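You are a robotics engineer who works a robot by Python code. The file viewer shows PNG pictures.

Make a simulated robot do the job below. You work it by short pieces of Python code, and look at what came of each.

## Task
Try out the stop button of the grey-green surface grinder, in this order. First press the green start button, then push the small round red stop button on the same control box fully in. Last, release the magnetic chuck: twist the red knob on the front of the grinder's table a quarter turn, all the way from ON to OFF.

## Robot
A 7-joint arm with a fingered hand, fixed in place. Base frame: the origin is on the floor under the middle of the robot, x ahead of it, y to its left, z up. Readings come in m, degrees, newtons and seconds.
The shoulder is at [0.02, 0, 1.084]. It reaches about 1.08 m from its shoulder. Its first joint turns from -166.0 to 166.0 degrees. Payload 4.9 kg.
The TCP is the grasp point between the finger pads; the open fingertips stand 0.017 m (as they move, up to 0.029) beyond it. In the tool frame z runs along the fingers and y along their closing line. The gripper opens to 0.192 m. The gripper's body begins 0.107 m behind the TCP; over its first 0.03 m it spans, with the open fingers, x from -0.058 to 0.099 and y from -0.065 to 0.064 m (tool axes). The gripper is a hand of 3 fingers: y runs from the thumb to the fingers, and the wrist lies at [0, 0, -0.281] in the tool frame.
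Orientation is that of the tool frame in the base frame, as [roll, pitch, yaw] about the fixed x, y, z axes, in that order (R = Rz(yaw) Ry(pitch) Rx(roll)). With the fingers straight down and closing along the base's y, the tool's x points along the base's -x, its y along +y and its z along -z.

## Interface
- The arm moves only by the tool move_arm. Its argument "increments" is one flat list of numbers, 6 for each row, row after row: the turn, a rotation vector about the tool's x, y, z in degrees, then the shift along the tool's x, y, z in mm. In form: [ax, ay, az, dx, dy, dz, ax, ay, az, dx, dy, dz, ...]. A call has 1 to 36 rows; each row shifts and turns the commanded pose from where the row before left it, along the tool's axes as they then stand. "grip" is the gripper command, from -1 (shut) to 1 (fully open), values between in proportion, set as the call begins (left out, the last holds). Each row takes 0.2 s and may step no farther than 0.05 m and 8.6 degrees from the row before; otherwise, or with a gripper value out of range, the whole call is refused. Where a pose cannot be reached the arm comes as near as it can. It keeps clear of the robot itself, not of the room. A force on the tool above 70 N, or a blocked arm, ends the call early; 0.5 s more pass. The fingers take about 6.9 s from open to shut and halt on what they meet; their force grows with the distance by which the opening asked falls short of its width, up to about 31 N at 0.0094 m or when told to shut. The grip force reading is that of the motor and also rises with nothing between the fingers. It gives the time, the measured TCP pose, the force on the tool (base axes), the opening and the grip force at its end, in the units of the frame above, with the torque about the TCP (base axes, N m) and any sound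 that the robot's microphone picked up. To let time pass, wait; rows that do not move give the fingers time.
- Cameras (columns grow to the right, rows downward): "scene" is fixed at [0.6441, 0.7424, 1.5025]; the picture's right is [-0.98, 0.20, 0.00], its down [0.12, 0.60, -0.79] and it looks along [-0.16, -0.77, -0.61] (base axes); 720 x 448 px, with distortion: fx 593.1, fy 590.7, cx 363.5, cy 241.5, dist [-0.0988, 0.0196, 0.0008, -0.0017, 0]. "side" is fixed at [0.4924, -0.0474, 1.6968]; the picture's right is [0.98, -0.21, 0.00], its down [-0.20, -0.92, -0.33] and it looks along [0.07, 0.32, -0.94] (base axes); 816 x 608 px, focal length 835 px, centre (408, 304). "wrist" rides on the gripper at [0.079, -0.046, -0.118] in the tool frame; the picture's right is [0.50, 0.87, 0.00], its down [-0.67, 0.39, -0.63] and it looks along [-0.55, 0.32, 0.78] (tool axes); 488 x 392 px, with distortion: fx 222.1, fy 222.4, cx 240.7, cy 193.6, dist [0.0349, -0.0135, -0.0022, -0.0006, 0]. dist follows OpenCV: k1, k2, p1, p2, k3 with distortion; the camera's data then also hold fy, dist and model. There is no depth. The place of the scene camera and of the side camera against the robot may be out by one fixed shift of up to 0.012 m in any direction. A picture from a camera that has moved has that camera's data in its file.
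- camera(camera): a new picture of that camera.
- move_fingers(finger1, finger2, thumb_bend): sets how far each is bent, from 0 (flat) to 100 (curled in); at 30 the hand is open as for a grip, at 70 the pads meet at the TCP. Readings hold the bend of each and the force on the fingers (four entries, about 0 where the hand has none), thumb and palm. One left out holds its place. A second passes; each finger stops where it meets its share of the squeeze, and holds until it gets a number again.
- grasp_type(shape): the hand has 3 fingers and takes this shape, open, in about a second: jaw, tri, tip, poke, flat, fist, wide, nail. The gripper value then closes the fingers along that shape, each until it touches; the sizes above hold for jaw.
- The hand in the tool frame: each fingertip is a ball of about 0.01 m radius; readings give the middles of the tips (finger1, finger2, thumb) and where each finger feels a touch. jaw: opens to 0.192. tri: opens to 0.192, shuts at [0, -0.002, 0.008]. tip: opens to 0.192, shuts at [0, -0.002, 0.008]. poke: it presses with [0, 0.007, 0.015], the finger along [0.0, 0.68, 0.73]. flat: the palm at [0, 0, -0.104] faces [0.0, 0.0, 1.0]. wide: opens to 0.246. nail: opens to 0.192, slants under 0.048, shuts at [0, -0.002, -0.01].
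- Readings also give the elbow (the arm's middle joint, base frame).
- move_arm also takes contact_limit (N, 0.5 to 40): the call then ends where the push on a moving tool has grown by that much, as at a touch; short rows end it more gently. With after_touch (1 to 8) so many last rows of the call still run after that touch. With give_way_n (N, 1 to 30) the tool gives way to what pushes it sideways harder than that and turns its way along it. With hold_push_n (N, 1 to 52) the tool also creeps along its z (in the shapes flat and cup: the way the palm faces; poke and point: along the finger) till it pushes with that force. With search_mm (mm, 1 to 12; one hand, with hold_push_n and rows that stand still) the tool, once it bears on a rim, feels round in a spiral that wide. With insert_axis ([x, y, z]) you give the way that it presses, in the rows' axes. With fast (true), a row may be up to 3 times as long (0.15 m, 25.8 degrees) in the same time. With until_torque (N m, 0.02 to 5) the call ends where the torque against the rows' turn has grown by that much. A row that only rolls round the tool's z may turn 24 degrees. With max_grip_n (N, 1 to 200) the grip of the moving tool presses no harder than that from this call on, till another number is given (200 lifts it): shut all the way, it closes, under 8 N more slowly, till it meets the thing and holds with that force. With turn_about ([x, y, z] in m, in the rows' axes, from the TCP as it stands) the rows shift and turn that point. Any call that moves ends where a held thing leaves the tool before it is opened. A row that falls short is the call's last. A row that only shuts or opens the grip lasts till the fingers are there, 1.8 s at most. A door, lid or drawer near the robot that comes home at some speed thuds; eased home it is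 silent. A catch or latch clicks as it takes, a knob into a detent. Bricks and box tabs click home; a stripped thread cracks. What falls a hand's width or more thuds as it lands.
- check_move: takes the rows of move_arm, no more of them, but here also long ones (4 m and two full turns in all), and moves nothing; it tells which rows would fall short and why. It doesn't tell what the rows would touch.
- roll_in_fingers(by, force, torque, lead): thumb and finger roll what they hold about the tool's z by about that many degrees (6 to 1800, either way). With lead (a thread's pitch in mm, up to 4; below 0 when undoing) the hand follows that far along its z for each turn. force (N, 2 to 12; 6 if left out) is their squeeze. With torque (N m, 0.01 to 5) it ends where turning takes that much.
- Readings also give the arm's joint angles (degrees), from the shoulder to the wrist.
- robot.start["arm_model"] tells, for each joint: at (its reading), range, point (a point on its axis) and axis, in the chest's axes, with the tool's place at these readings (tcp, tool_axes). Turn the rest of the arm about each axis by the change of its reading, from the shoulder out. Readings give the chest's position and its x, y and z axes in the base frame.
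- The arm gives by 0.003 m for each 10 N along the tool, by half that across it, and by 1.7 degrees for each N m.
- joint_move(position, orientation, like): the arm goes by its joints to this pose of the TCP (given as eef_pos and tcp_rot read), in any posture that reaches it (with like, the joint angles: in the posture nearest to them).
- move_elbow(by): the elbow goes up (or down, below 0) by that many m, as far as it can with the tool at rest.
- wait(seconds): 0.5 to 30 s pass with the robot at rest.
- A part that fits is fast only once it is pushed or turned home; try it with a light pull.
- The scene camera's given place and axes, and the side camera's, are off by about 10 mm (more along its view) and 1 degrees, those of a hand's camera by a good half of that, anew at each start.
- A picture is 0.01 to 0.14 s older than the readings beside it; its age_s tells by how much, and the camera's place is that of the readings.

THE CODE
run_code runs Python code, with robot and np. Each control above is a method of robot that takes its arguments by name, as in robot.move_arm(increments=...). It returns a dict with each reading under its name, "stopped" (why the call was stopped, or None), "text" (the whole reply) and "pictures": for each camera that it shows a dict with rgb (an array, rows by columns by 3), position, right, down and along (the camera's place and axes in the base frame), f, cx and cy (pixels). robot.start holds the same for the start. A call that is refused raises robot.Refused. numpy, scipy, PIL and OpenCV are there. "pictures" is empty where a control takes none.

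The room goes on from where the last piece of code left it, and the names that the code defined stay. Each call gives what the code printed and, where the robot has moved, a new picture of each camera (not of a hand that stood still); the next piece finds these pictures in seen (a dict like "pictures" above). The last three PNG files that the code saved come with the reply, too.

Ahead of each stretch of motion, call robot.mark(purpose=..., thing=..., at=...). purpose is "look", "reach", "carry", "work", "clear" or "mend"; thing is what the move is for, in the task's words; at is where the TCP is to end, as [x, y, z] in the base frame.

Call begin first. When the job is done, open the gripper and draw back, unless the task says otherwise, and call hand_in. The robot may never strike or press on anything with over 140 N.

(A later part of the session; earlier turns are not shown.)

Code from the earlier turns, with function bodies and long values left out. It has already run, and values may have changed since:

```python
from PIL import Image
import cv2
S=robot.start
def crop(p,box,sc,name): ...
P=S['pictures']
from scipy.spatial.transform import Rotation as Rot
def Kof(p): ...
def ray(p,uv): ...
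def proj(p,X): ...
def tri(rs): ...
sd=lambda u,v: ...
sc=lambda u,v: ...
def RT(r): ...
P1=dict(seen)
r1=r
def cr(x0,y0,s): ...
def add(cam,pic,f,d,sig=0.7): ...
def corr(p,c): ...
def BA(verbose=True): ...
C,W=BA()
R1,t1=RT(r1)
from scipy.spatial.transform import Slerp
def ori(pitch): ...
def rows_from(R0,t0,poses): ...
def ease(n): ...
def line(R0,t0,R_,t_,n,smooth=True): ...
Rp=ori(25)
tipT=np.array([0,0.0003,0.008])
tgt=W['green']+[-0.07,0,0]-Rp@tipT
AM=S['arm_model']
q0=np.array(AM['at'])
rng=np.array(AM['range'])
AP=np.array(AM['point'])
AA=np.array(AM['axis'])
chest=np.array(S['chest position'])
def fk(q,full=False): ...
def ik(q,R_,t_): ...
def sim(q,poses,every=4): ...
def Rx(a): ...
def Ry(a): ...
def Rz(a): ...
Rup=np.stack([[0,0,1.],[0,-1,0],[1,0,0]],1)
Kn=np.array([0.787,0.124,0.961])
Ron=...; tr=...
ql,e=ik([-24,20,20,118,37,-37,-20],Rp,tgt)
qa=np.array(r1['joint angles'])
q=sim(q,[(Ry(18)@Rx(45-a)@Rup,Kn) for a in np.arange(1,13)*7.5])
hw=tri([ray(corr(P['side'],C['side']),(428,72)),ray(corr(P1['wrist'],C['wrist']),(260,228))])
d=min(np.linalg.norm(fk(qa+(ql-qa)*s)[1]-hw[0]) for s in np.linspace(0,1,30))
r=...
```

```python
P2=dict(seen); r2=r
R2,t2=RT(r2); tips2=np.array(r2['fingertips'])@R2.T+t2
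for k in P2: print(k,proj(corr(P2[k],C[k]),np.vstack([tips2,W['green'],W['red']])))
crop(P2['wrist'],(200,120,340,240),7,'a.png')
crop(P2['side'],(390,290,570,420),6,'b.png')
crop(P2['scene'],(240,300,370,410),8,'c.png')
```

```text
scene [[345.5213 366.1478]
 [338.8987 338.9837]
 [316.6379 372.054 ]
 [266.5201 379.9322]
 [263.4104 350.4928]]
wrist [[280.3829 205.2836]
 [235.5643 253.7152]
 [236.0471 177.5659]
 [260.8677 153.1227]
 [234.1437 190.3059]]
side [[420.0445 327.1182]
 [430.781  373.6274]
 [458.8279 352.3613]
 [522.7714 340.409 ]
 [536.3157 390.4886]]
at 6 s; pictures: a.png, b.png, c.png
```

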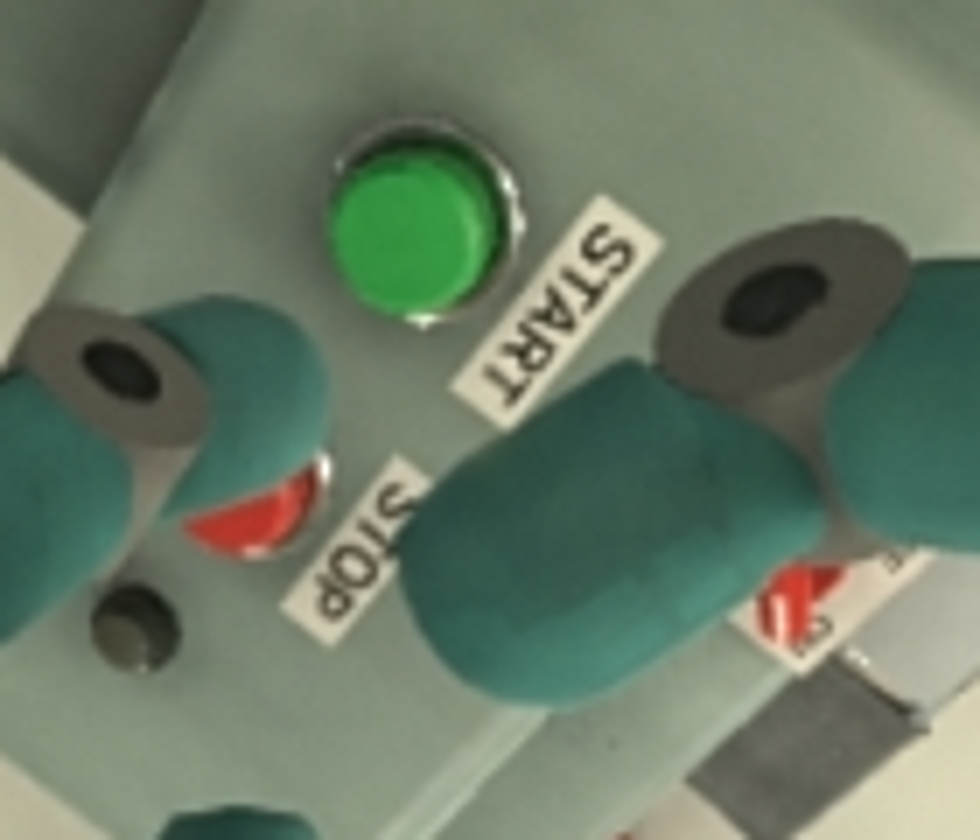

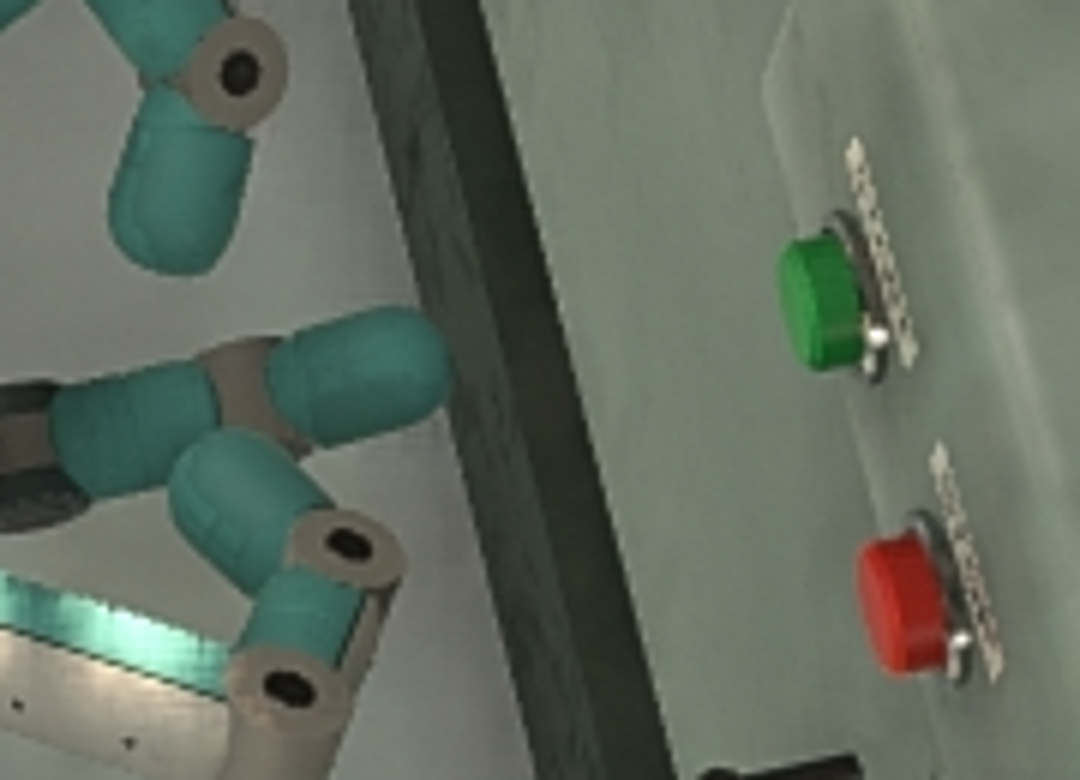

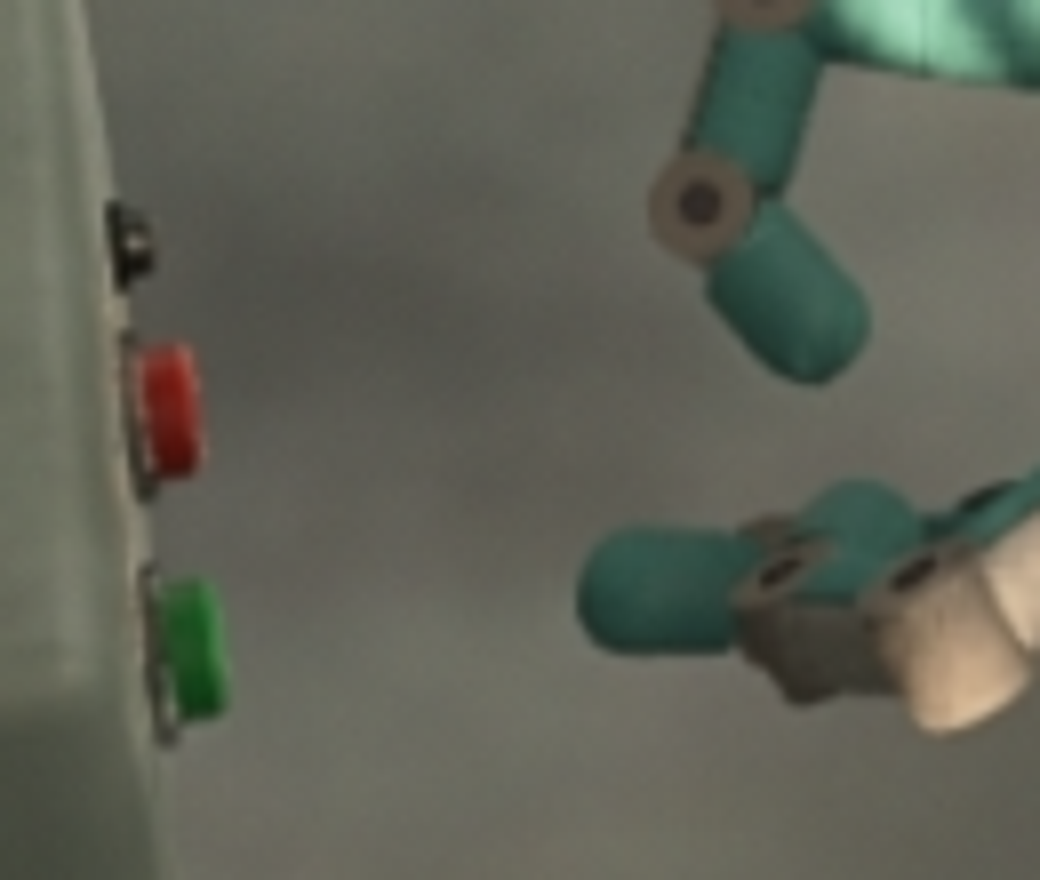

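```python
add('wrist',P2['wrist'],cr(200,120,7),[('green',(401,241)),('TR',(801,675)),('mark',(775,620))],0.6)
add('wrist',P2['wrist'],cr(200,120,7),[(tips2[2],(228,398))],3)
add('side',P2['side'],cr(390,290,6),[(tips2[2],(397,367)),(tips2[0],(172,216)),(tips2[1],(228,486))],1.0)
add('scene',P2['scene'],cr(240,300,8),[(tips2[2],(634,592)),(tips2[1],(812,324)),(tips2[0],(860,535))],1.0)
C,W=BA()
print(tips2[2])
```

```text
cost 10.109328949482553 {'side': array([-0.0104, -0.0044, -0.0014,  0.0044, -0.0003, -0.0048]), 'scene': array([ 0.011 , -0.0007,  0.0145,  0.0081, -0.0008,  0.0057]), 'wrist': array([ 0.0066,  0.0031, -0.0149, -0.0027,  0.0016,  0.0015])}
BL [0.818  0.1486 0.9335] [0.0011 0.0013 0.0018]
BR [0.8179 0.0931 0.9339] [0.0013 0.0013 0.0019]
TL [0.8181 0.1494 0.9887] [0.0012 0.0014 0.0018]
TR [0.8177 0.093  0.9901] [0.0012 0.0015 0.0018]
green [0.6577 0.1889 0.8517] [0.0008 0.0008 0.0012]
mark [0.7894 0.1155 0.9668] [0.0011 0.0013 0.0016]
red [0.6578 0.1331 0.8514] [0.0009 0.0009 0.0015]
spot [0.6926 0.049  0.9212] [0.0011 0.0011 0.0018]
[0.5857 0.1924 0.8544]
at 6 s; pictures: none, as the robot has not moved
```

```python
cmdR,cmdt=Rp.copy(),tgt.copy()
def short(r):
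    R_,t_=RT(r)
    print(r['text']); print('tips base',np.array(r['fingertips'])@R_.T+t_); print()
def go(poses,**kw):
    global cmdR,cmdt,r
    r=robot.move_arm(increments=rows_from(cmdR,cmdt,poses),**kw)
    if r['stopped']: cmdR,cmdt=RT(r)
    else: cmdR,cmdt=poses[-1]
    return r
L=lambda v:[float(x) for x in v]
cmdR,cmdt=RT(r2)
pre=W['green']+[-0.018,0,0]-Rp@tipT
robot.mark(purpose="reach",thing="green start button",at=L(pre))
short(go(line(cmdR,cmdt,Rp,pre,5)))
end=pre+[0.020,0,0]
robot.mark(purpose="work",thing="green start button",at=L(end))
short(go(line(cmdR,cmdt,Rp,end,12,False),contact_limit=12))
```

```text
time: 7.6
eef_pos: [0.6313, 0.1877, 0.8534]
tcp_rot: [115.1, 0.1, 89.9]
wrist_force: [0.6, 0.2, 0.3]
wrist_torque: [0.0, 0.03, -0.01]
grip_width: 0.0
grasp_force: 0.1
shape: poke
bend: [76.0, 76.0, 91.0]
finger forces: [0.0, 0.0, 0.0, 0.0, 0.0, 0.0]
fingertips: [[0.0253, 0.0144, -0.0391], [-0.0246, 0.0145, -0.0389], [0.0003, 0.0004, 0.0077]]
joint angles: [-34.6, 23.1, 19.9, 110.7, 47.0, -44.8, -20.9]
elbow: [0.2027, 0.1262, 1.3553]
joints allow a turn about the tool's z of: [200.0, -150.0]
chest position: [0.0002, -0.0001, 1.0842]
chest axes: [[1.0, 0.0, 0.0], [0.0, 1.0, -0.0001], [0.0, 0.0001, 1.0]]
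tips base [[0.602  0.2131 0.883 ]
 [0.6022 0.1632 0.8831]
 [0.6384 0.188  0.8505]]

time: 10.7
eef_pos: [0.6436, 0.1884, 0.8533]
tcp_rot: [115.3, 0.1, 90.0]
wrist_force: [-2.4, 0.6, 1.2]
wrist_torque: [0.04, 0.02, 0.0]
grip_width: 0.0
grasp_force: 0.0
shape: poke
bend: [76.0, 76.0, 91.0]
finger forces: [0.1, 0.0, 0.1, 0.0, 2.9, 0.1]
fingertips: [[0.0253, 0.0144, -0.0391], [-0.0246, 0.0145, -0.0389], [0.0003, 0.0004, 0.0077]]
touch: [-, -, [0.0007, 0.0014, 0.0191]]
joint angles: [-33.5, 24.2, 19.5, 108.9, 46.7, -43.4, -21.9]
elbow: [0.2097, 0.1247, 1.348]
joints allow a turn about the tool's z of: [200.0, -150.0]
chest position: [0.0002, -0.0001, 1.0842]
chest axes: [[1.0, 0.0, 0.0], [0.0, 1.0, -0.0001], [0.0, 0.0001, 1.0]]
heard: click
stopped in row 12: the force on the tool changed by as much as was asked; the commanded pose now lies on the row's line, as far along as the tool got
tips base [[0.6144 0.2138 0.883 ]
 [0.6146 0.1639 0.8831]
 [0.6507 0.1887 0.8504]]
at 11 s; pictures: scene, wrist, side
```

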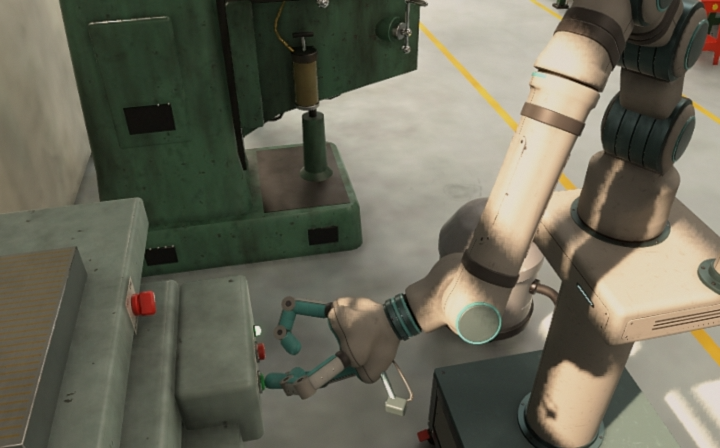

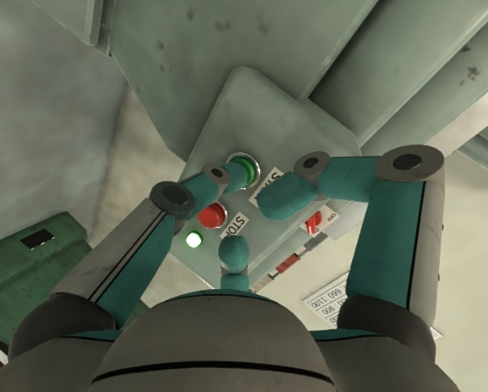

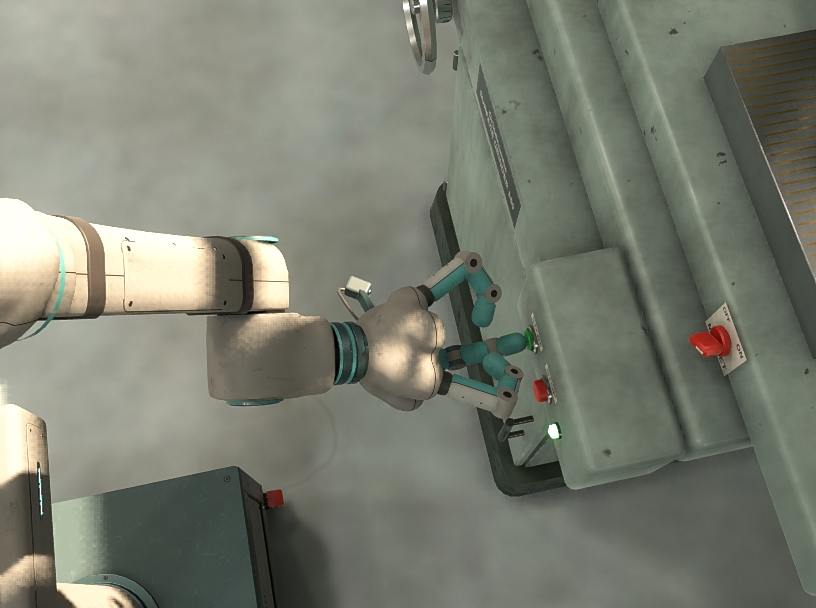

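```python
def bez(ps,s):
    ps=[np.array(p,float) for p in ps]
    while len(ps)>1: ps=[a+(b-a)*s for a,b in zip(ps,ps[1:])]
    return ps[0]
P3=dict(seen); r3=r
preR=W['red']+[-0.018,0,0.0008]-Rp@tipT
robot.mark(purpose="reach",thing="red stop button",at=L(preR))
cp=[cmdt,cmdt+[-0.035,0,0],preR+[-0.02,0,0],preR]
short(go([(Rp,bez(cp,s)) for s in ease(9)]))
```

```text
time: 13.8
eef_pos: [0.6345, 0.1326, 0.8561]
tcp_rot: [114.7, -0.3, 89.9]
wrist_force: [-0.8, -0.5, -0.2]
wrist_torque: [-0.02, 0.02, 0.0]
grip_width: 0.0
grasp_force: 0.0
shape: poke
bend: [76.0, 76.0, 90.0]
finger forces: [0.0, 0.1, 0.0, 0.0, 0.0, 0.1]
fingertips: [[0.0253, 0.0144, -0.0391], [-0.0246, 0.0145, -0.0389], [0.0003, 0.0004, 0.0077]]
joint angles: [-28.5, 19.9, 22.6, 114.2, 37.3, -45.6, -15.0]
elbow: [0.2063, 0.1037, 1.3644]
joints allow a turn about the tool's z of: [190.0, -150.0]
chest position: [0.0003, -0.0001, 1.0842]
chest axes: [[1.0, 0.0, -0.0001], [0.0, 1.0, -0.0001], [0.0001, 0.0001, 1.0]]
tips base [[0.605  0.1578 0.8857]
 [0.6052 0.1079 0.8854]
 [0.6417 0.1329 0.8532]]
at 14 s; pictures: scene, wrist, side
```

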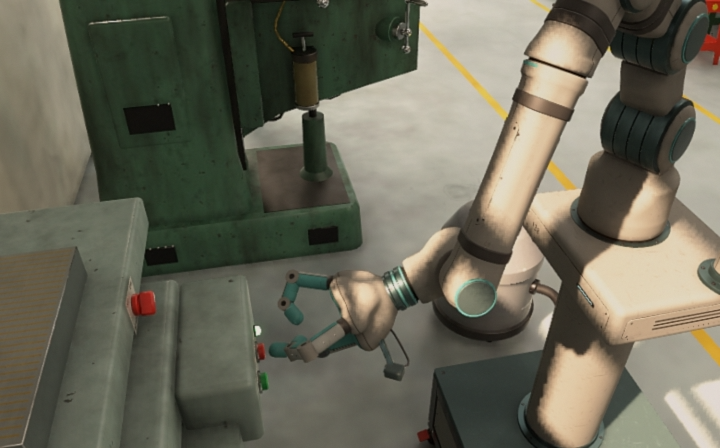

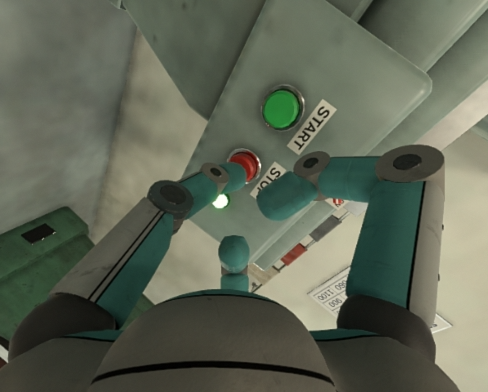

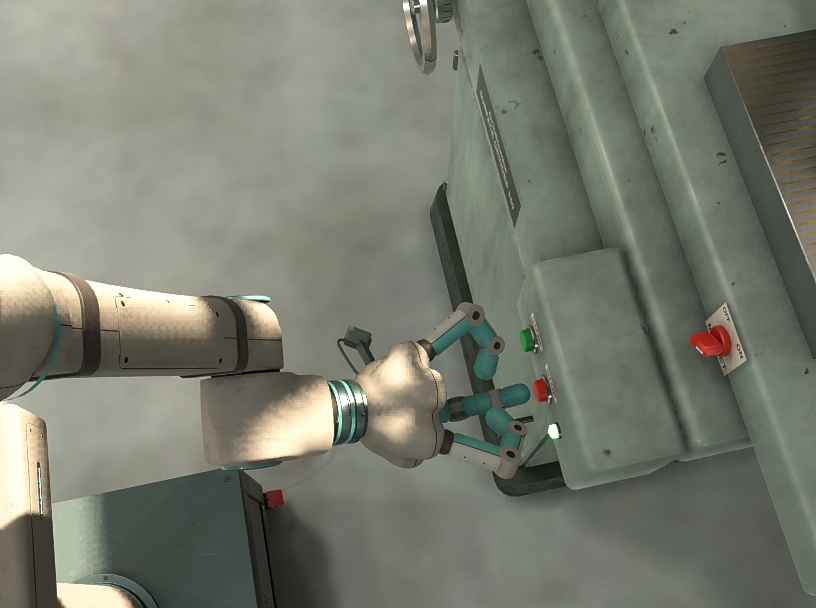

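```python
P4=dict(seen); r4=r
end=preR+[0.022,0,-0.001]
robot.mark(purpose="work",thing="red stop button",at=L(preR+[0.014,0,-0.001]))
short(go(line(cmdR,cmdt,Rp,end,14,False),contact_limit=16))
```

```text
time: 17.7
eef_pos: [0.6433, 0.1337, 0.8535]
tcp_rot: [115.0, -0.2, 90.1]
wrist_force: [-1.7, 0.2, 0.4]
wrist_torque: [0.0, -0.03, -0.01]
grip_width: 0.0
grasp_force: 0.1
shape: poke
bend: [76.0, 76.0, 90.0]
finger forces: [0.0, 0.1, 0.0, 0.0, 2.5, 0.1]
fingertips: [[0.0253, 0.0144, -0.0391], [-0.0246, 0.0145, -0.0389], [-0.0003, -0.0008, 0.0076]]
touch: [-, -, [-0.0006, 0.0001, 0.0191]]
joint angles: [-27.8, 20.9, 22.5, 112.6, 36.8, -44.7, -15.4]
elbow: [0.2137, 0.1024, 1.3542]
joints allow a turn about the tool's z of: [190.0, -150.0]
chest position: [0.0002, -0.0001, 1.0842]
chest axes: [[1.0, 0.0, 0.0], [0.0, 1.0, -0.0001], [0.0, 0.0001, 1.0]]
heard: click
stopped in row 12: the force on the tool changed by as much as was asked; the commanded pose now lies on the row's line, as far along as the tool got
tips base [[0.6139 0.1588 0.8832]
 [0.6142 0.1089 0.883 ]
 [0.6499 0.1334 0.8496]]
at 18 s; pictures: scene, wrist, side
```

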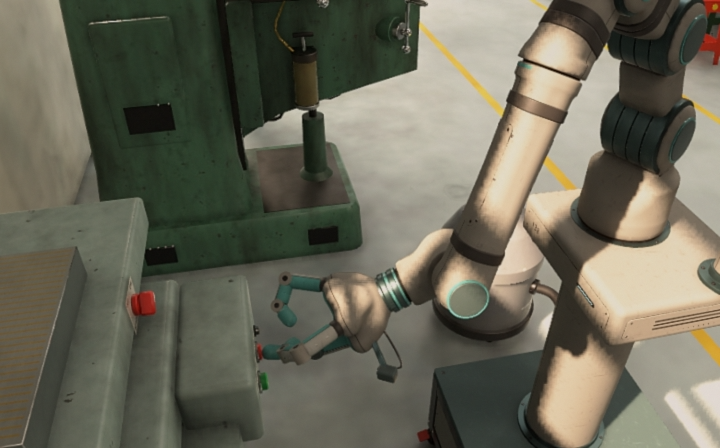

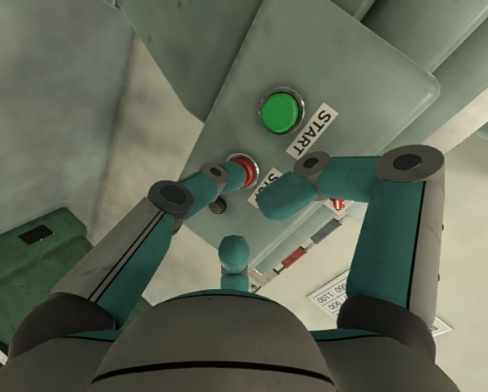

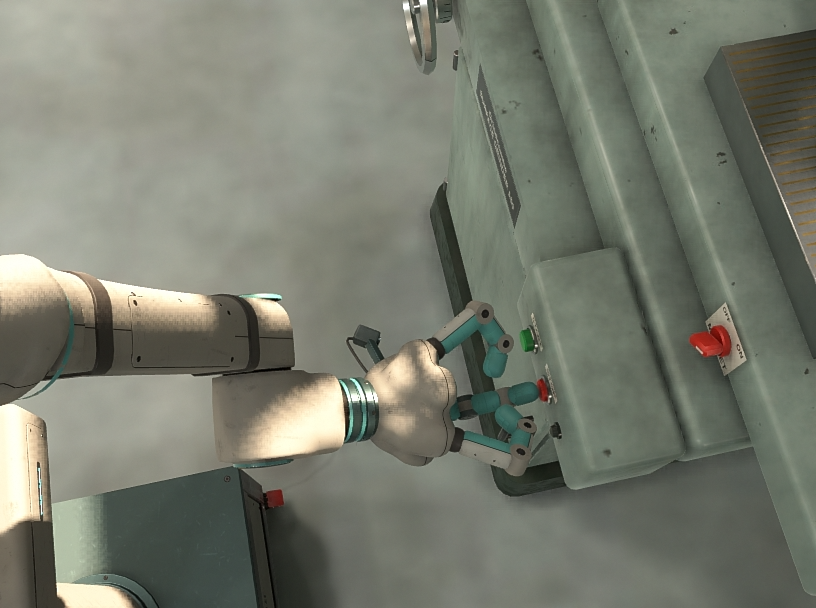

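```python
P5=dict(seen); r5=r
crop(P4['wrist'],(120,60,460,300),3,'a.png')
crop(P2['side'],(270,245,480,440),5,'b.png')
crop(P2['scene'],(300,275,480,415),6,'c.png')
```

```text
at 18 s; pictures: a.png, b.png, c.png
```

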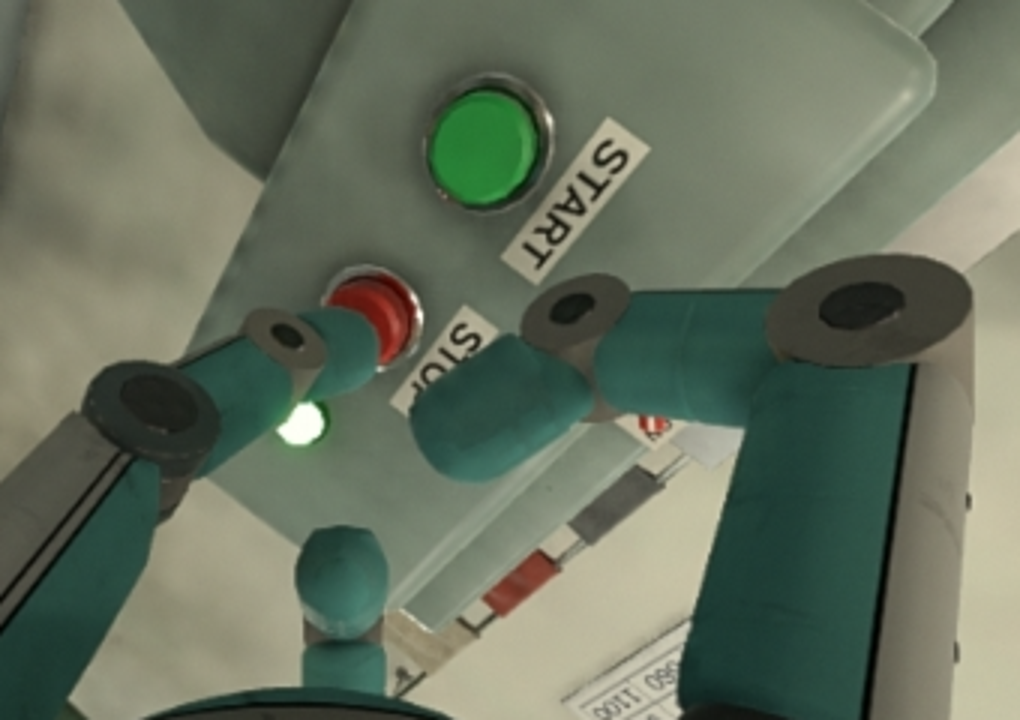

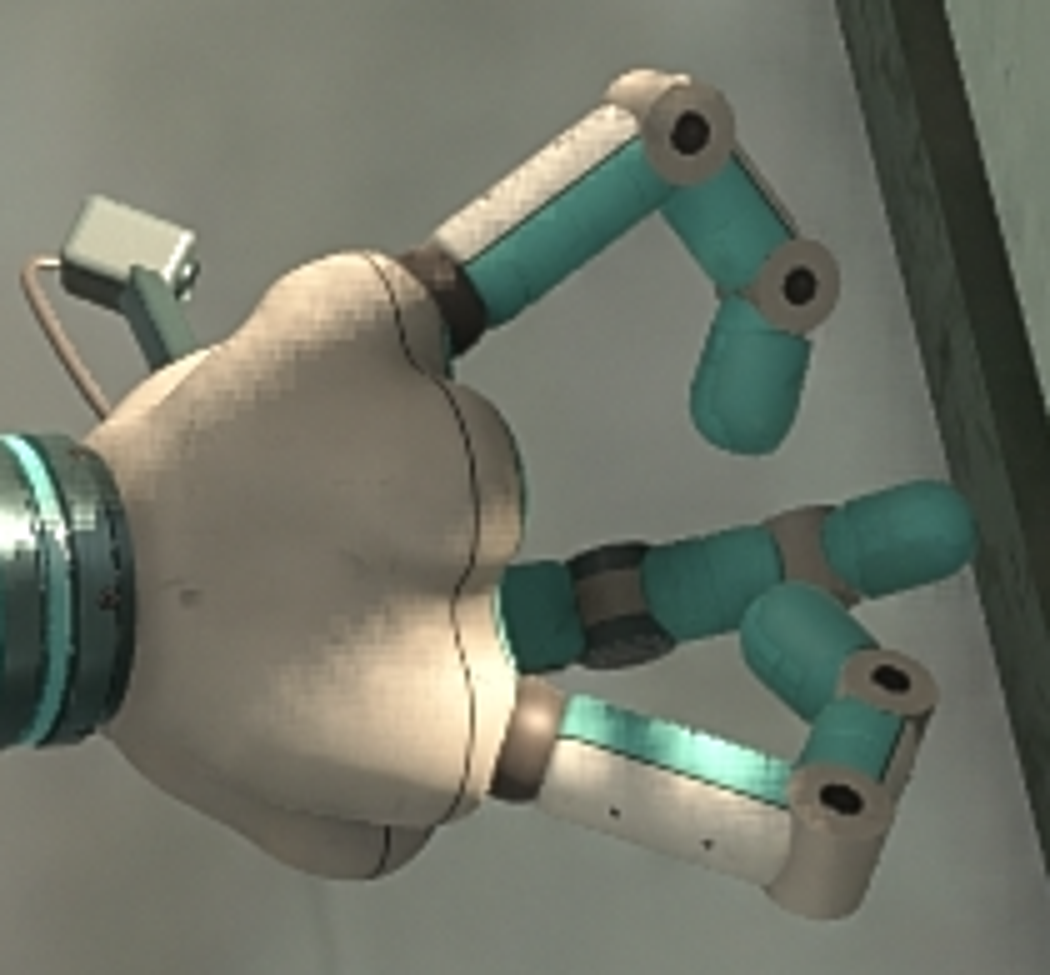

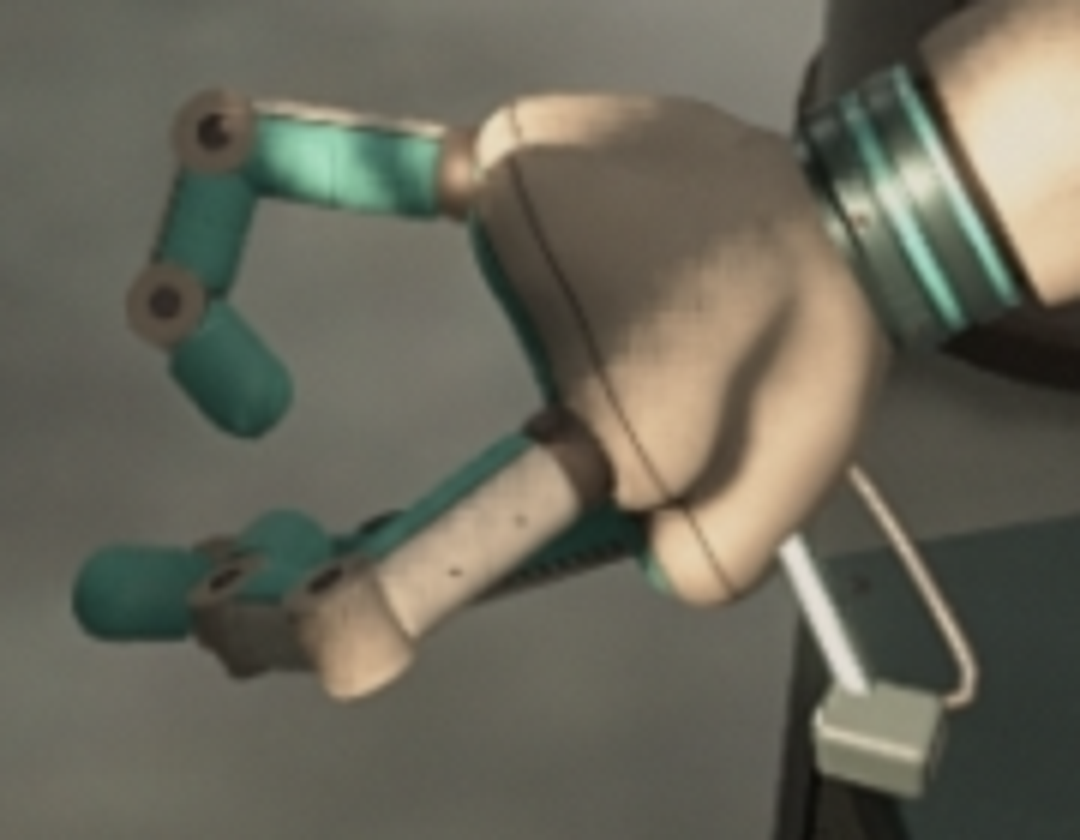

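```python
add('wrist',P4['wrist'],cr(120,60,3),[('green',(477,151)),('TR',(652,447))],0.6)
C,W=BA()
def hit(p,uv,n,d):
    o,v=ray(p,np.array(uv)-0.5); n=np.array(n,float); return o+v*((d-n@o)/(n@v))
def toolcam(p,r_,cam='wrist'):
    R_,t_=RT(r_); q=corr(p,C[cam])
    q['position']=R_.T@(q['position']-t_)
    for k in('right','down','along'): q[k]=R_.T@q[k]
    return q
wc=toolcam(P4['wrist'],r4); sc2=toolcam(P2['scene'],r2,'scene'); sd2=toolcam(P2['side'],r2,'side')
f=cr(270,245,5); g=cr(300,275,6); h=cr(120,60,3)
e1=np.array([.866,.5,0]); n1=np.array([-.5,.866,0]); e2=np.array([-.866,.5,0]); n2=np.array([.5,.866,0])
for nm,a,b,e,n in [('f1 mid',(688,132),(327,578),e1,n1),('f1 dist',(798,286),(227,576),e1,n1),('f2 mid',(840,797),(213,131),e2,n2),('f2 dist',(890,678),(165,303),e2,n2)]:
    X,er=tri([ray(sd2,np.array(f(*a))-.5),ray(sc2,np.array(g(*b))-.5)]); print(nm,'r',X@e,'side',X@n,'z',X[2],er)
print('thumb poke mid',hit(wc,h(156,404),[1,0,0],0.012),'dist',hit(wc,h(286,337),[1,0,0],0.011))
print('thumb open mid',hit(wc,(46.5,161.5),[1,0,0],0.012),'dist',hit(wc,(62,109),[1,0,0],0.011))
for uv in [h(862,304),h(572,308),(410,162),(396,110)]:
    X=hit(wc,uv,n1,-0.011); print('f1',X@e1,X[2])
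# box top edge seen from below/front in the wrist image
w4=corr(P4['wrist'],C['wrist'])
for uv in [h(900,137),h(760,258),h(420,588)]:
    print('box silhouette',hit(w4,uv,[1,0,0],0.676),hit(w4,uv,[1,0,0],0.68))
print('label',tri([ray(w4,np.array(h(650,150))-.5),ray(corr(P2['wrist'],C['wrist']),np.array(cr(200,120,7)(665,242))-.5),ray(corr(P2['side'],C['side']),np.array(cr(390,290,6)(860,135))-.5)]))
sdc=corr(P['side'],C['side']); scc=corr(P['scene'],C['scene'])
print('top corners',tri([ray(sdc,sd(405,752)),ray(scc,sc(700,90))]),tri([ray(sdc,sd(618,195)),ray(scc,sc(401,403))]),tri([ray(sdc,sd(838,645)),ray(scc,sc(345,108))]))
for uv in [(537,265),(615,250),(680,450),(590,470)]: print(hit(sdc,uv,[0,0,1],0.921))
```

```text
cost 23.96761077116633 {'side': array([-0.0093, -0.0045, -0.0017,  0.0041, -0.0017, -0.0044]), 'scene': array([ 0.0107,  0.0028,  0.0142,  0.0125, -0.0013,  0.0007]), 'wrist': array([ 0.0077,  0.006 , -0.013 ,  0.0054, -0.0018,  0.0012])}
BL [0.8185 0.1487 0.9317] [0.0011 0.0012 0.0015]
BR [0.8183 0.0931 0.9326] [0.0013 0.0013 0.0017]
TL [0.8189 0.1496 0.9869] [0.0012 0.0013 0.0015]
TR [0.8192 0.0933 0.9867] [0.0012 0.0014 0.0015]
green [0.6573 0.1887 0.8515] [0.0008 0.0008 0.0011]
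mark [0.7899 0.1156 0.9655] [0.0011 0.0012 0.0014]
red [0.6577 0.133  0.8508] [0.0009 0.0009 0.0014]
spot [0.6929 0.0489 0.9202] [0.0011 0.0011 0.0017]
scene TR [-0.8061  1.7326]
wrist green [-1.0473 -1.8753]
wrist TR [-1.147  -1.5147]
wrist TR [0.9719 3.0001]
f1 mid r 0.08589157855814555 side 0.010117940747015055 z -0.05828573991170342 [0.0002, 0.0002]
f1 dist r 0.05403849722654358 side 0.009065841705939394 z -0.031606488887745365 [0.0001, 0.0001]
f2 mid r 0.08547743489116101 side 0.010954793008522317 z -0.05779531501381159 [0.0007, 0.0007]
f2 dist r 0.053458936595389354 side 0.009626755146318087 z -0.0312718831438425 [0.0004, 0.0004]
thumb poke mid [ 0.012  -0.0381 -0.0469] dist [ 0.011  -0.018  -0.0106]
thumb open mid [ 0.012  -0.0848 -0.0559] dist [ 0.011  -0.1005 -0.0177]
f1 0.08691142366924941 -0.05610825227453664
f1 0.05550946501420417 -0.030307092549643894
f1 0.08735372815414087 -0.056982749814257314
f1 0.10089814903792806 -0.01953936912823076
box silhouette [0.676  0.2354 0.9197] [0.68   0.2357 0.9207]
box silhouette [0.676  0.2031 0.9176] [0.68   0.2028 0.9186]
box silhouette [0.676  0.0573 0.9176] [0.68   0.0537 0.9186]
label (array([0.6694, 0.208 , 0.8826]), [0.0009, 0.001, 0.0002])
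top corners (array([0.6781, 0.0381, 0.9139]), [0.0025, 0.0025]) (array([0.7632, 0.1575, 0.9196]), [0.0001, 0.0001]) (array([0.7806, 0.0399, 0.9255]), [0.0023, 0.0023])
[0.6772 0.2443 0.921 ]
[0.7588 0.2438 0.921 ]
[0.7594 0.0364 0.921 ]
[0.6722 0.0361 0.921 ]
at 18 s; pictures: none, as the robot has not moved
```

```python
from scipy.spatial import ConvexHull
def redmask(p,box,s=6):
    im=np.array(Image.fromarray(p['rgb']).crop(box).resize(((box[2]-box[0])*s,(box[3]-box[1])*s),Image.BICUBIC)).astype(float)
    m=((im[...,0]-im[...,1])>48).astype(np.uint8)
    return im.astype(np.uint8),m
sph=np.array([[np.cos(a)*np.cos(b),np.sin(a)*np.cos(b),np.sin(b)] for a in np.arange(12)*np.pi/6 for b in np.linspace(-np.pi/2,np.pi/2,7)])
def knobparts(x):
    xf,y,z,ang,Lb,T,D,Rh=x
    M=Rx(ang)@Rup; rr=0.003
    c=np.array([[a*(Lb/2-rr),b*(T/2-rr),d] for a in(-1,1) for b in(-1,1) for d in(rr,D-rr)])
    bar=(c[:,None]+rr*sph[None]).reshape(-1,3)@M.T+[xf,y,z]
    hub=np.array([[xx,y+Rh*np.cos(a),z+Rh*np.sin(a)] for xx in(xf+D,0.818) for a in np.arange(32)*np.pi/16])
    return bar,hub
def rend(p,box,x,off,s=6):
    m=np.zeros(((box[3]-box[1])*s,(box[2]-box[0])*s),np.uint8)
    for part in knobparts(x):
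        uv=(proj(p,part)+0.5+off-box[:2])*s-0.5
        cv2.fillConvexPoly(m,np.round(uv[ConvexHull(uv).vertices]*16).astype(np.int32),255,cv2.LINE_8,4)
    return m/255.
views=[(sdc,(675,310,750,375)),(scc,(120,280,170,330)),(corr(P1['wrist'],C['wrist']),(0,240,35,280))]
ms=[redmask(p,b) for p,b in views]
from scipy.optimize import minimize
xk0=np.array([0.79,0.121,0.960,45,0.032,0.011,0.02,0.015]); xs=np.array([.001,.001,.001,3,.001,.001,.001,.001])
def cost(u):
    x=xk0+u[:8]*xs; offs=u[8:].reshape(3,2)*0.5
    return sum(np.abs(rend(p,b,x,o)-m[1]).sum() for (p,b),m,o in zip(views,ms,offs))/36+0.5*(u[8:]**2).sum()
s=minimize(cost,np.zeros(14),method='Powell',options=dict(xtol=1e-2,ftol=1e-3)); xk=xk0+s.x[:8]*xs; print(xk,s.x[8:]*.5,s.fun)
ims=[]
for (p,b),m,o in zip(views,ms,s.x[8:].reshape(3,2)*.5):
    im=m[0].copy(); cs,_=cv2.findContours((rend(p,b,xk,o)>0.5).astype(np.uint8),cv2.RETR_EXTERNAL,cv2.CHAIN_APPROX_NONE); cv2.drawContours(im,cs,-1,(0,255,255),1)
    ims.append(cv2.resize(im,(int(im.shape[1]*420/im.shape[0]),420)))
Image.fromarray(np.hstack(ims)).save('a.png')
print('table spot',tri([ray(sdc,(806.5,370.5)),ray(scc,sc(70,265))]))
print('saddle spot',tri([ray(sdc,sd(1079,577)),ray(scc,sc(242,352))]))
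for uv in [(705,78),(812,350)]: print('chuck foot',hit(sdc,uv,[0,0,1],1.0))
print(hit(scc,(86,272),[0,0,1],1.0))
```

```text
[ 0.7913  0.1206  0.9594 44.4236  0.0307  0.0104  0.0202  0.0138] [-0.812  -0.6715  0.6064 -0.5089 -0.2533  0.4599] 93.41407783241132
table spot (array([0.8761, 0.0829, 0.9283]), [0.0203, 0.0203])
saddle spot (array([0.8472, 0.0525, 0.857 ]), [0.0207, 0.0207])
chuck foot [0.8709 0.3733 1.    ]
chuck foot [0.8717 0.0879 1.    ]
[0.8735 0.0888 1.    ]
at 18 s; pictures: a.png
```

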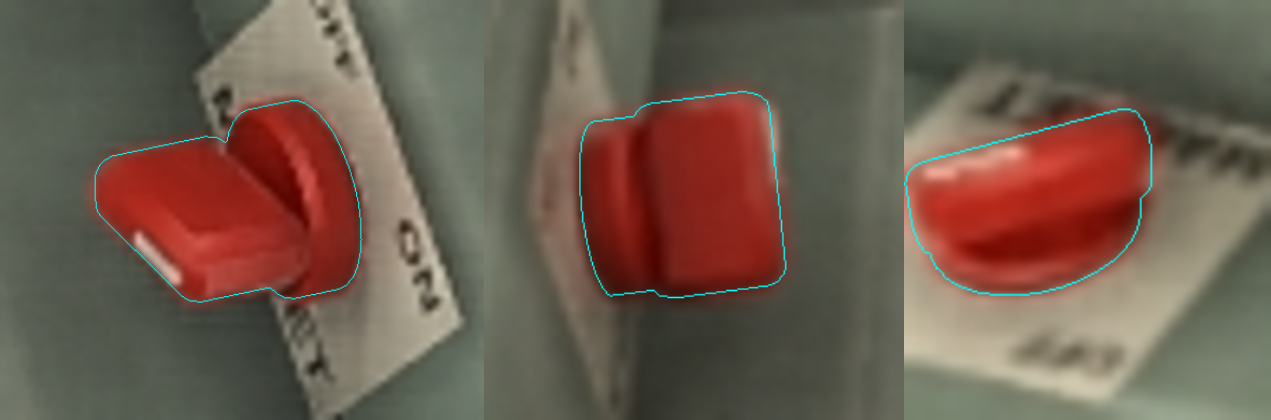

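```python
KA=np.array([0.798,0.1208,0.9597])
def Rk(ang,al): return Rx(ang)@Ry(al)@Rup@Rz(-30)
e3=np.array([0,-1.,0]); ez=np.array([0,0,1.])
def spheres(mode):
    S_=[]
    fold=[(.046,-.116,.019),(.066,-.087,.013),(.086,-.058,.0145),(.07,-.044,.013),(.054,-.031,.013),(.029,-.039,.0114)]
    poke=[(.046,-.116,.019),(.042,-.08,.013),(.038,-.047,.0145),(.018,-.0106,.013),(0,.008,.0114)]
    op=[(.046,-.116,.019),(.046,-.08,.013),(.046,-.047,.0145),(.04,-.01,.013),(.03,.011,.0114)]
    for e,ch in zip((e1,e2,e3),(fold,fold,poke) if mode=='poke' else (fold,op,op)):
        S_+=[list(e*a+ez*b)+[c] for a,b,c in ch]
        S_.append(list(-e*.046+ez*-.125)+[.019])
    S_.append([.088,-.051,-.13,.025])
    return np.array(S_)
BOX=[([.669,.02,.78],[.765,.255,.921]),([.765,.03,.8],[1.0,.8,.926]),([.818,-.12,.93],[1.1,.9,1.0]),([.657,.12,.838],[.67,.205,.865])]
def clear(R_,t_,mode):
    s=spheres(mode); p=s[:,:3]@R_.T+t_
    return [round(float((np.linalg.norm(p-np.clip(p,a,b),axis=1)-s[:,3]).min()),3) for a,b in BOX]
pinchT=-e1*0.0095+ez*0.010
for al in (27,):
    Ron=Rk(45,al); tg=KA-Ron@pinchT; tpre=tg+np.array([-0.045,-0.005,0.015])
    Rs,ts=cmdR,cmdt
    sl=Slerp([0,1],Rot.from_matrix([Rs,Ron]))
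    cp=[ts,ts+[-0.07,0,0.0],np.array([0.58,0.115,1.02]),tpre]
    n=22
    path=[(sl(np.clip((s-0.03)/0.97,0,1)).as_matrix(),bez(cp,s)) for s in ease(n)]
    for R_,t_ in path: print(t_,clear(R_,t_,'poke'))
    rw=np.array(rows_from(cmdR,cmdt,path)).reshape(-1,6); print(np.linalg.norm(rw[:,:3],axis=1).max(),np.linalg.norm(rw[:,3:],axis=1).max())
    q=sim(r5['joint angles'],path)
    q=sim(q,line(Ron,tpre,Ron,tg,4))
    turn=[(Rk(a,al),KA-Rk(a,al)@pinchT) for a in np.arange(45,-61,-7.5)]
    q=sim(q,turn,2)
    print([clear(R_,t_,'open') for R_,t_ in turn[::2]])
```

```text
[0.642  0.1337 0.8535] [0.008, 0.104, 0.175, -0.004]
[0.6385 0.1337 0.8538] [0.012, 0.108, 0.178, -0.0]
[0.6333 0.1336 0.8547] [0.017, 0.113, 0.183, 0.005]
[0.6268 0.1333 0.857 ] [0.024, 0.12, 0.188, 0.012]
[0.6199 0.1328 0.8613] [0.031, 0.127, 0.193, 0.019]
[0.6131 0.132  0.8679] [0.037, 0.133, 0.197, 0.025]
[0.6074 0.1309 0.877 ] [0.043, 0.139, 0.2, 0.032]
[0.6033 0.1294 0.8886] [0.047, 0.143, 0.201, 0.039]
[0.6014 0.1276 0.9021] [0.049, 0.145, 0.2, 0.048]
[0.6024 0.1256 0.917 ] [0.048, 0.144, 0.198, 0.056]
[0.6065 0.1233 0.9322] [0.045, 0.14, 0.193, 0.066]
[0.6138 0.1209 0.947 ] [0.042, 0.134, 0.186, 0.075]
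[0.6245 0.1185 0.9604] [0.041, 0.126, 0.175, 0.084]
[0.6381 0.1162 0.9716] [0.042, 0.116, 0.162, 0.093]
[0.6541 0.114  0.9801] [0.045, 0.104, 0.145, 0.095]
[0.6718 0.1121 0.9857] [0.034, 0.092, 0.128, 0.091]
[0.6902 0.1104 0.9885] [0.024, 0.079, 0.109, 0.088]
[0.708 0.109 0.989] [0.013, 0.067, 0.092, 0.083]
[0.724  0.108  0.9879] [0.003, 0.057, 0.075, 0.076]
[0.7369 0.1072 0.9861] [-0.009, 0.05, 0.063, 0.072]
[0.7454 0.1068 0.9845] [-0.012, 0.046, 0.054, 0.068]
[0.7484 0.1066 0.9839] [-0.013, 0.045, 0.051, 0.067]
7.151801978314383 18.66008378974101
3 [-28.  18.  23. 115.  36. -44.  -8.] 0.0
7 [-27.   8.  24. 122.  29. -40.  17.] 0.0
11 [-21.  -1.  25. 125.  14. -33.  53.] 0.0
15 [-14.   1.  25. 119.  -6. -33.  93.] 0.0
19 [-10.  11.  24. 109. -15. -36. 115.] 0.0
21 [-10.  13.  24. 108. -16. -36. 118.] 0.0
3 [-10.  20.  23.  99. -17. -35. 119.] 0.0
1 [-11.  20.  22.  99. -11. -30. 108.] 0.0
3 [-15.  19.  20.  96.   9. -21.  78.] 0.0
5 [-16.  24.  12.  94.  43. -17.  33.] 0.0
7 [-18.  30.   3.  95.  66. -21.  -3.] 0.0
9 [-20.  33.   0.  94.  74. -30. -22.] 0.0
11 [-23.  37.  -0.  92.  76. -39. -36.] 0.0
13 [-26.  40.  -0.  89.  74. -48. -46.] 0.0
14 [-27.  42.   0.  88.  73. -52. -51.] 0.0
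[[0.004, -0.004, 0.01, 0.095], [0.011, 0.003, 0.01, 0.101], [0.018, 0.01, 0.01, 0.104], [0.027, 0.017, 0.01, 0.104], [0.018, 0.01, 0.01, 0.103], [0.011, 0.003, 0.01, 0.095], [0.004, -0.004, 0.01, 0.08], [-0.003, -0.009, 0.01, 0.064]]
at 18 s; pictures: none, as the robot has not moved
```

```python
for z in (0.90,0.91,0.92,0.93):
    print(z,'saddle end',hit(scc,sc(290,104),[0,0,1],z),hit(sdc,sd(940,652),[0,0,1],z),'box end',hit(scc,sc(560,92),[0,0,1],z),hit(sdc,sd(600,738),[0,0,1],z))
    print('   saddle highlight',hit(scc,sc(335,400),[0,0,1],z),hit(sdc,sd(730,330),[0,0,1],z),'box highlight',hit(scc,sc(722,400),[0,0,1],z),hit(sdc,sd(300,380),[0,0,1],z))
crop(P['side'],(560,380,780,510),5,'a.png')
crop(P['scene'],(130,265,270,448),5,'b.png')
crop(P1['wrist'],(60,180,330,340),4,'c.png')
```

```text
0.9 saddle end [0.8076 0.0007 0.9   ] [0.8109 0.0365 0.9   ] box end [0.725  0.0114 0.9   ] [0.7249 0.0338 0.9   ]
   saddle highlight [0.7863 0.1321 0.9   ] [0.7866 0.1236 0.9   ] box highlight [0.6813 0.1525 0.9   ] [0.6788 0.1335 0.9   ]
0.91 saddle end [0.8047 0.0131 0.91  ] [0.8068 0.0355 0.91  ] box end [0.7235 0.0236 0.91  ] [0.7219 0.0329 0.91  ]
   saddle highlight [0.7837 0.1423 0.91  ] [0.7828 0.1215 0.91  ] box highlight [0.6804 0.1623 0.91  ] [0.6763 0.1313 0.91  ]
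0.92 saddle end [0.8017 0.0255 0.92  ] [0.8027 0.0346 0.92  ] box end [0.7219 0.0358 0.92  ] [0.7189 0.0319 0.92  ]
   saddle highlight [0.7811 0.1525 0.92  ] [0.779  0.1195 0.92  ] box highlight [0.6796 0.1722 0.92  ] [0.6739 0.1291 0.92  ]
0.93 saddle end [0.7987 0.0379 0.93  ] [0.7987 0.0336 0.93  ] box end [0.7203 0.0481 0.93  ] [0.7159 0.031  0.93  ]
   saddle highlight [0.7785 0.1627 0.93  ] [0.7752 0.1174 0.93  ] box highlight [0.6788 0.182  0.93  ] [0.6715 0.1269 0.93  ]
at 18 s; pictures: a.png, b.png, c.png
```

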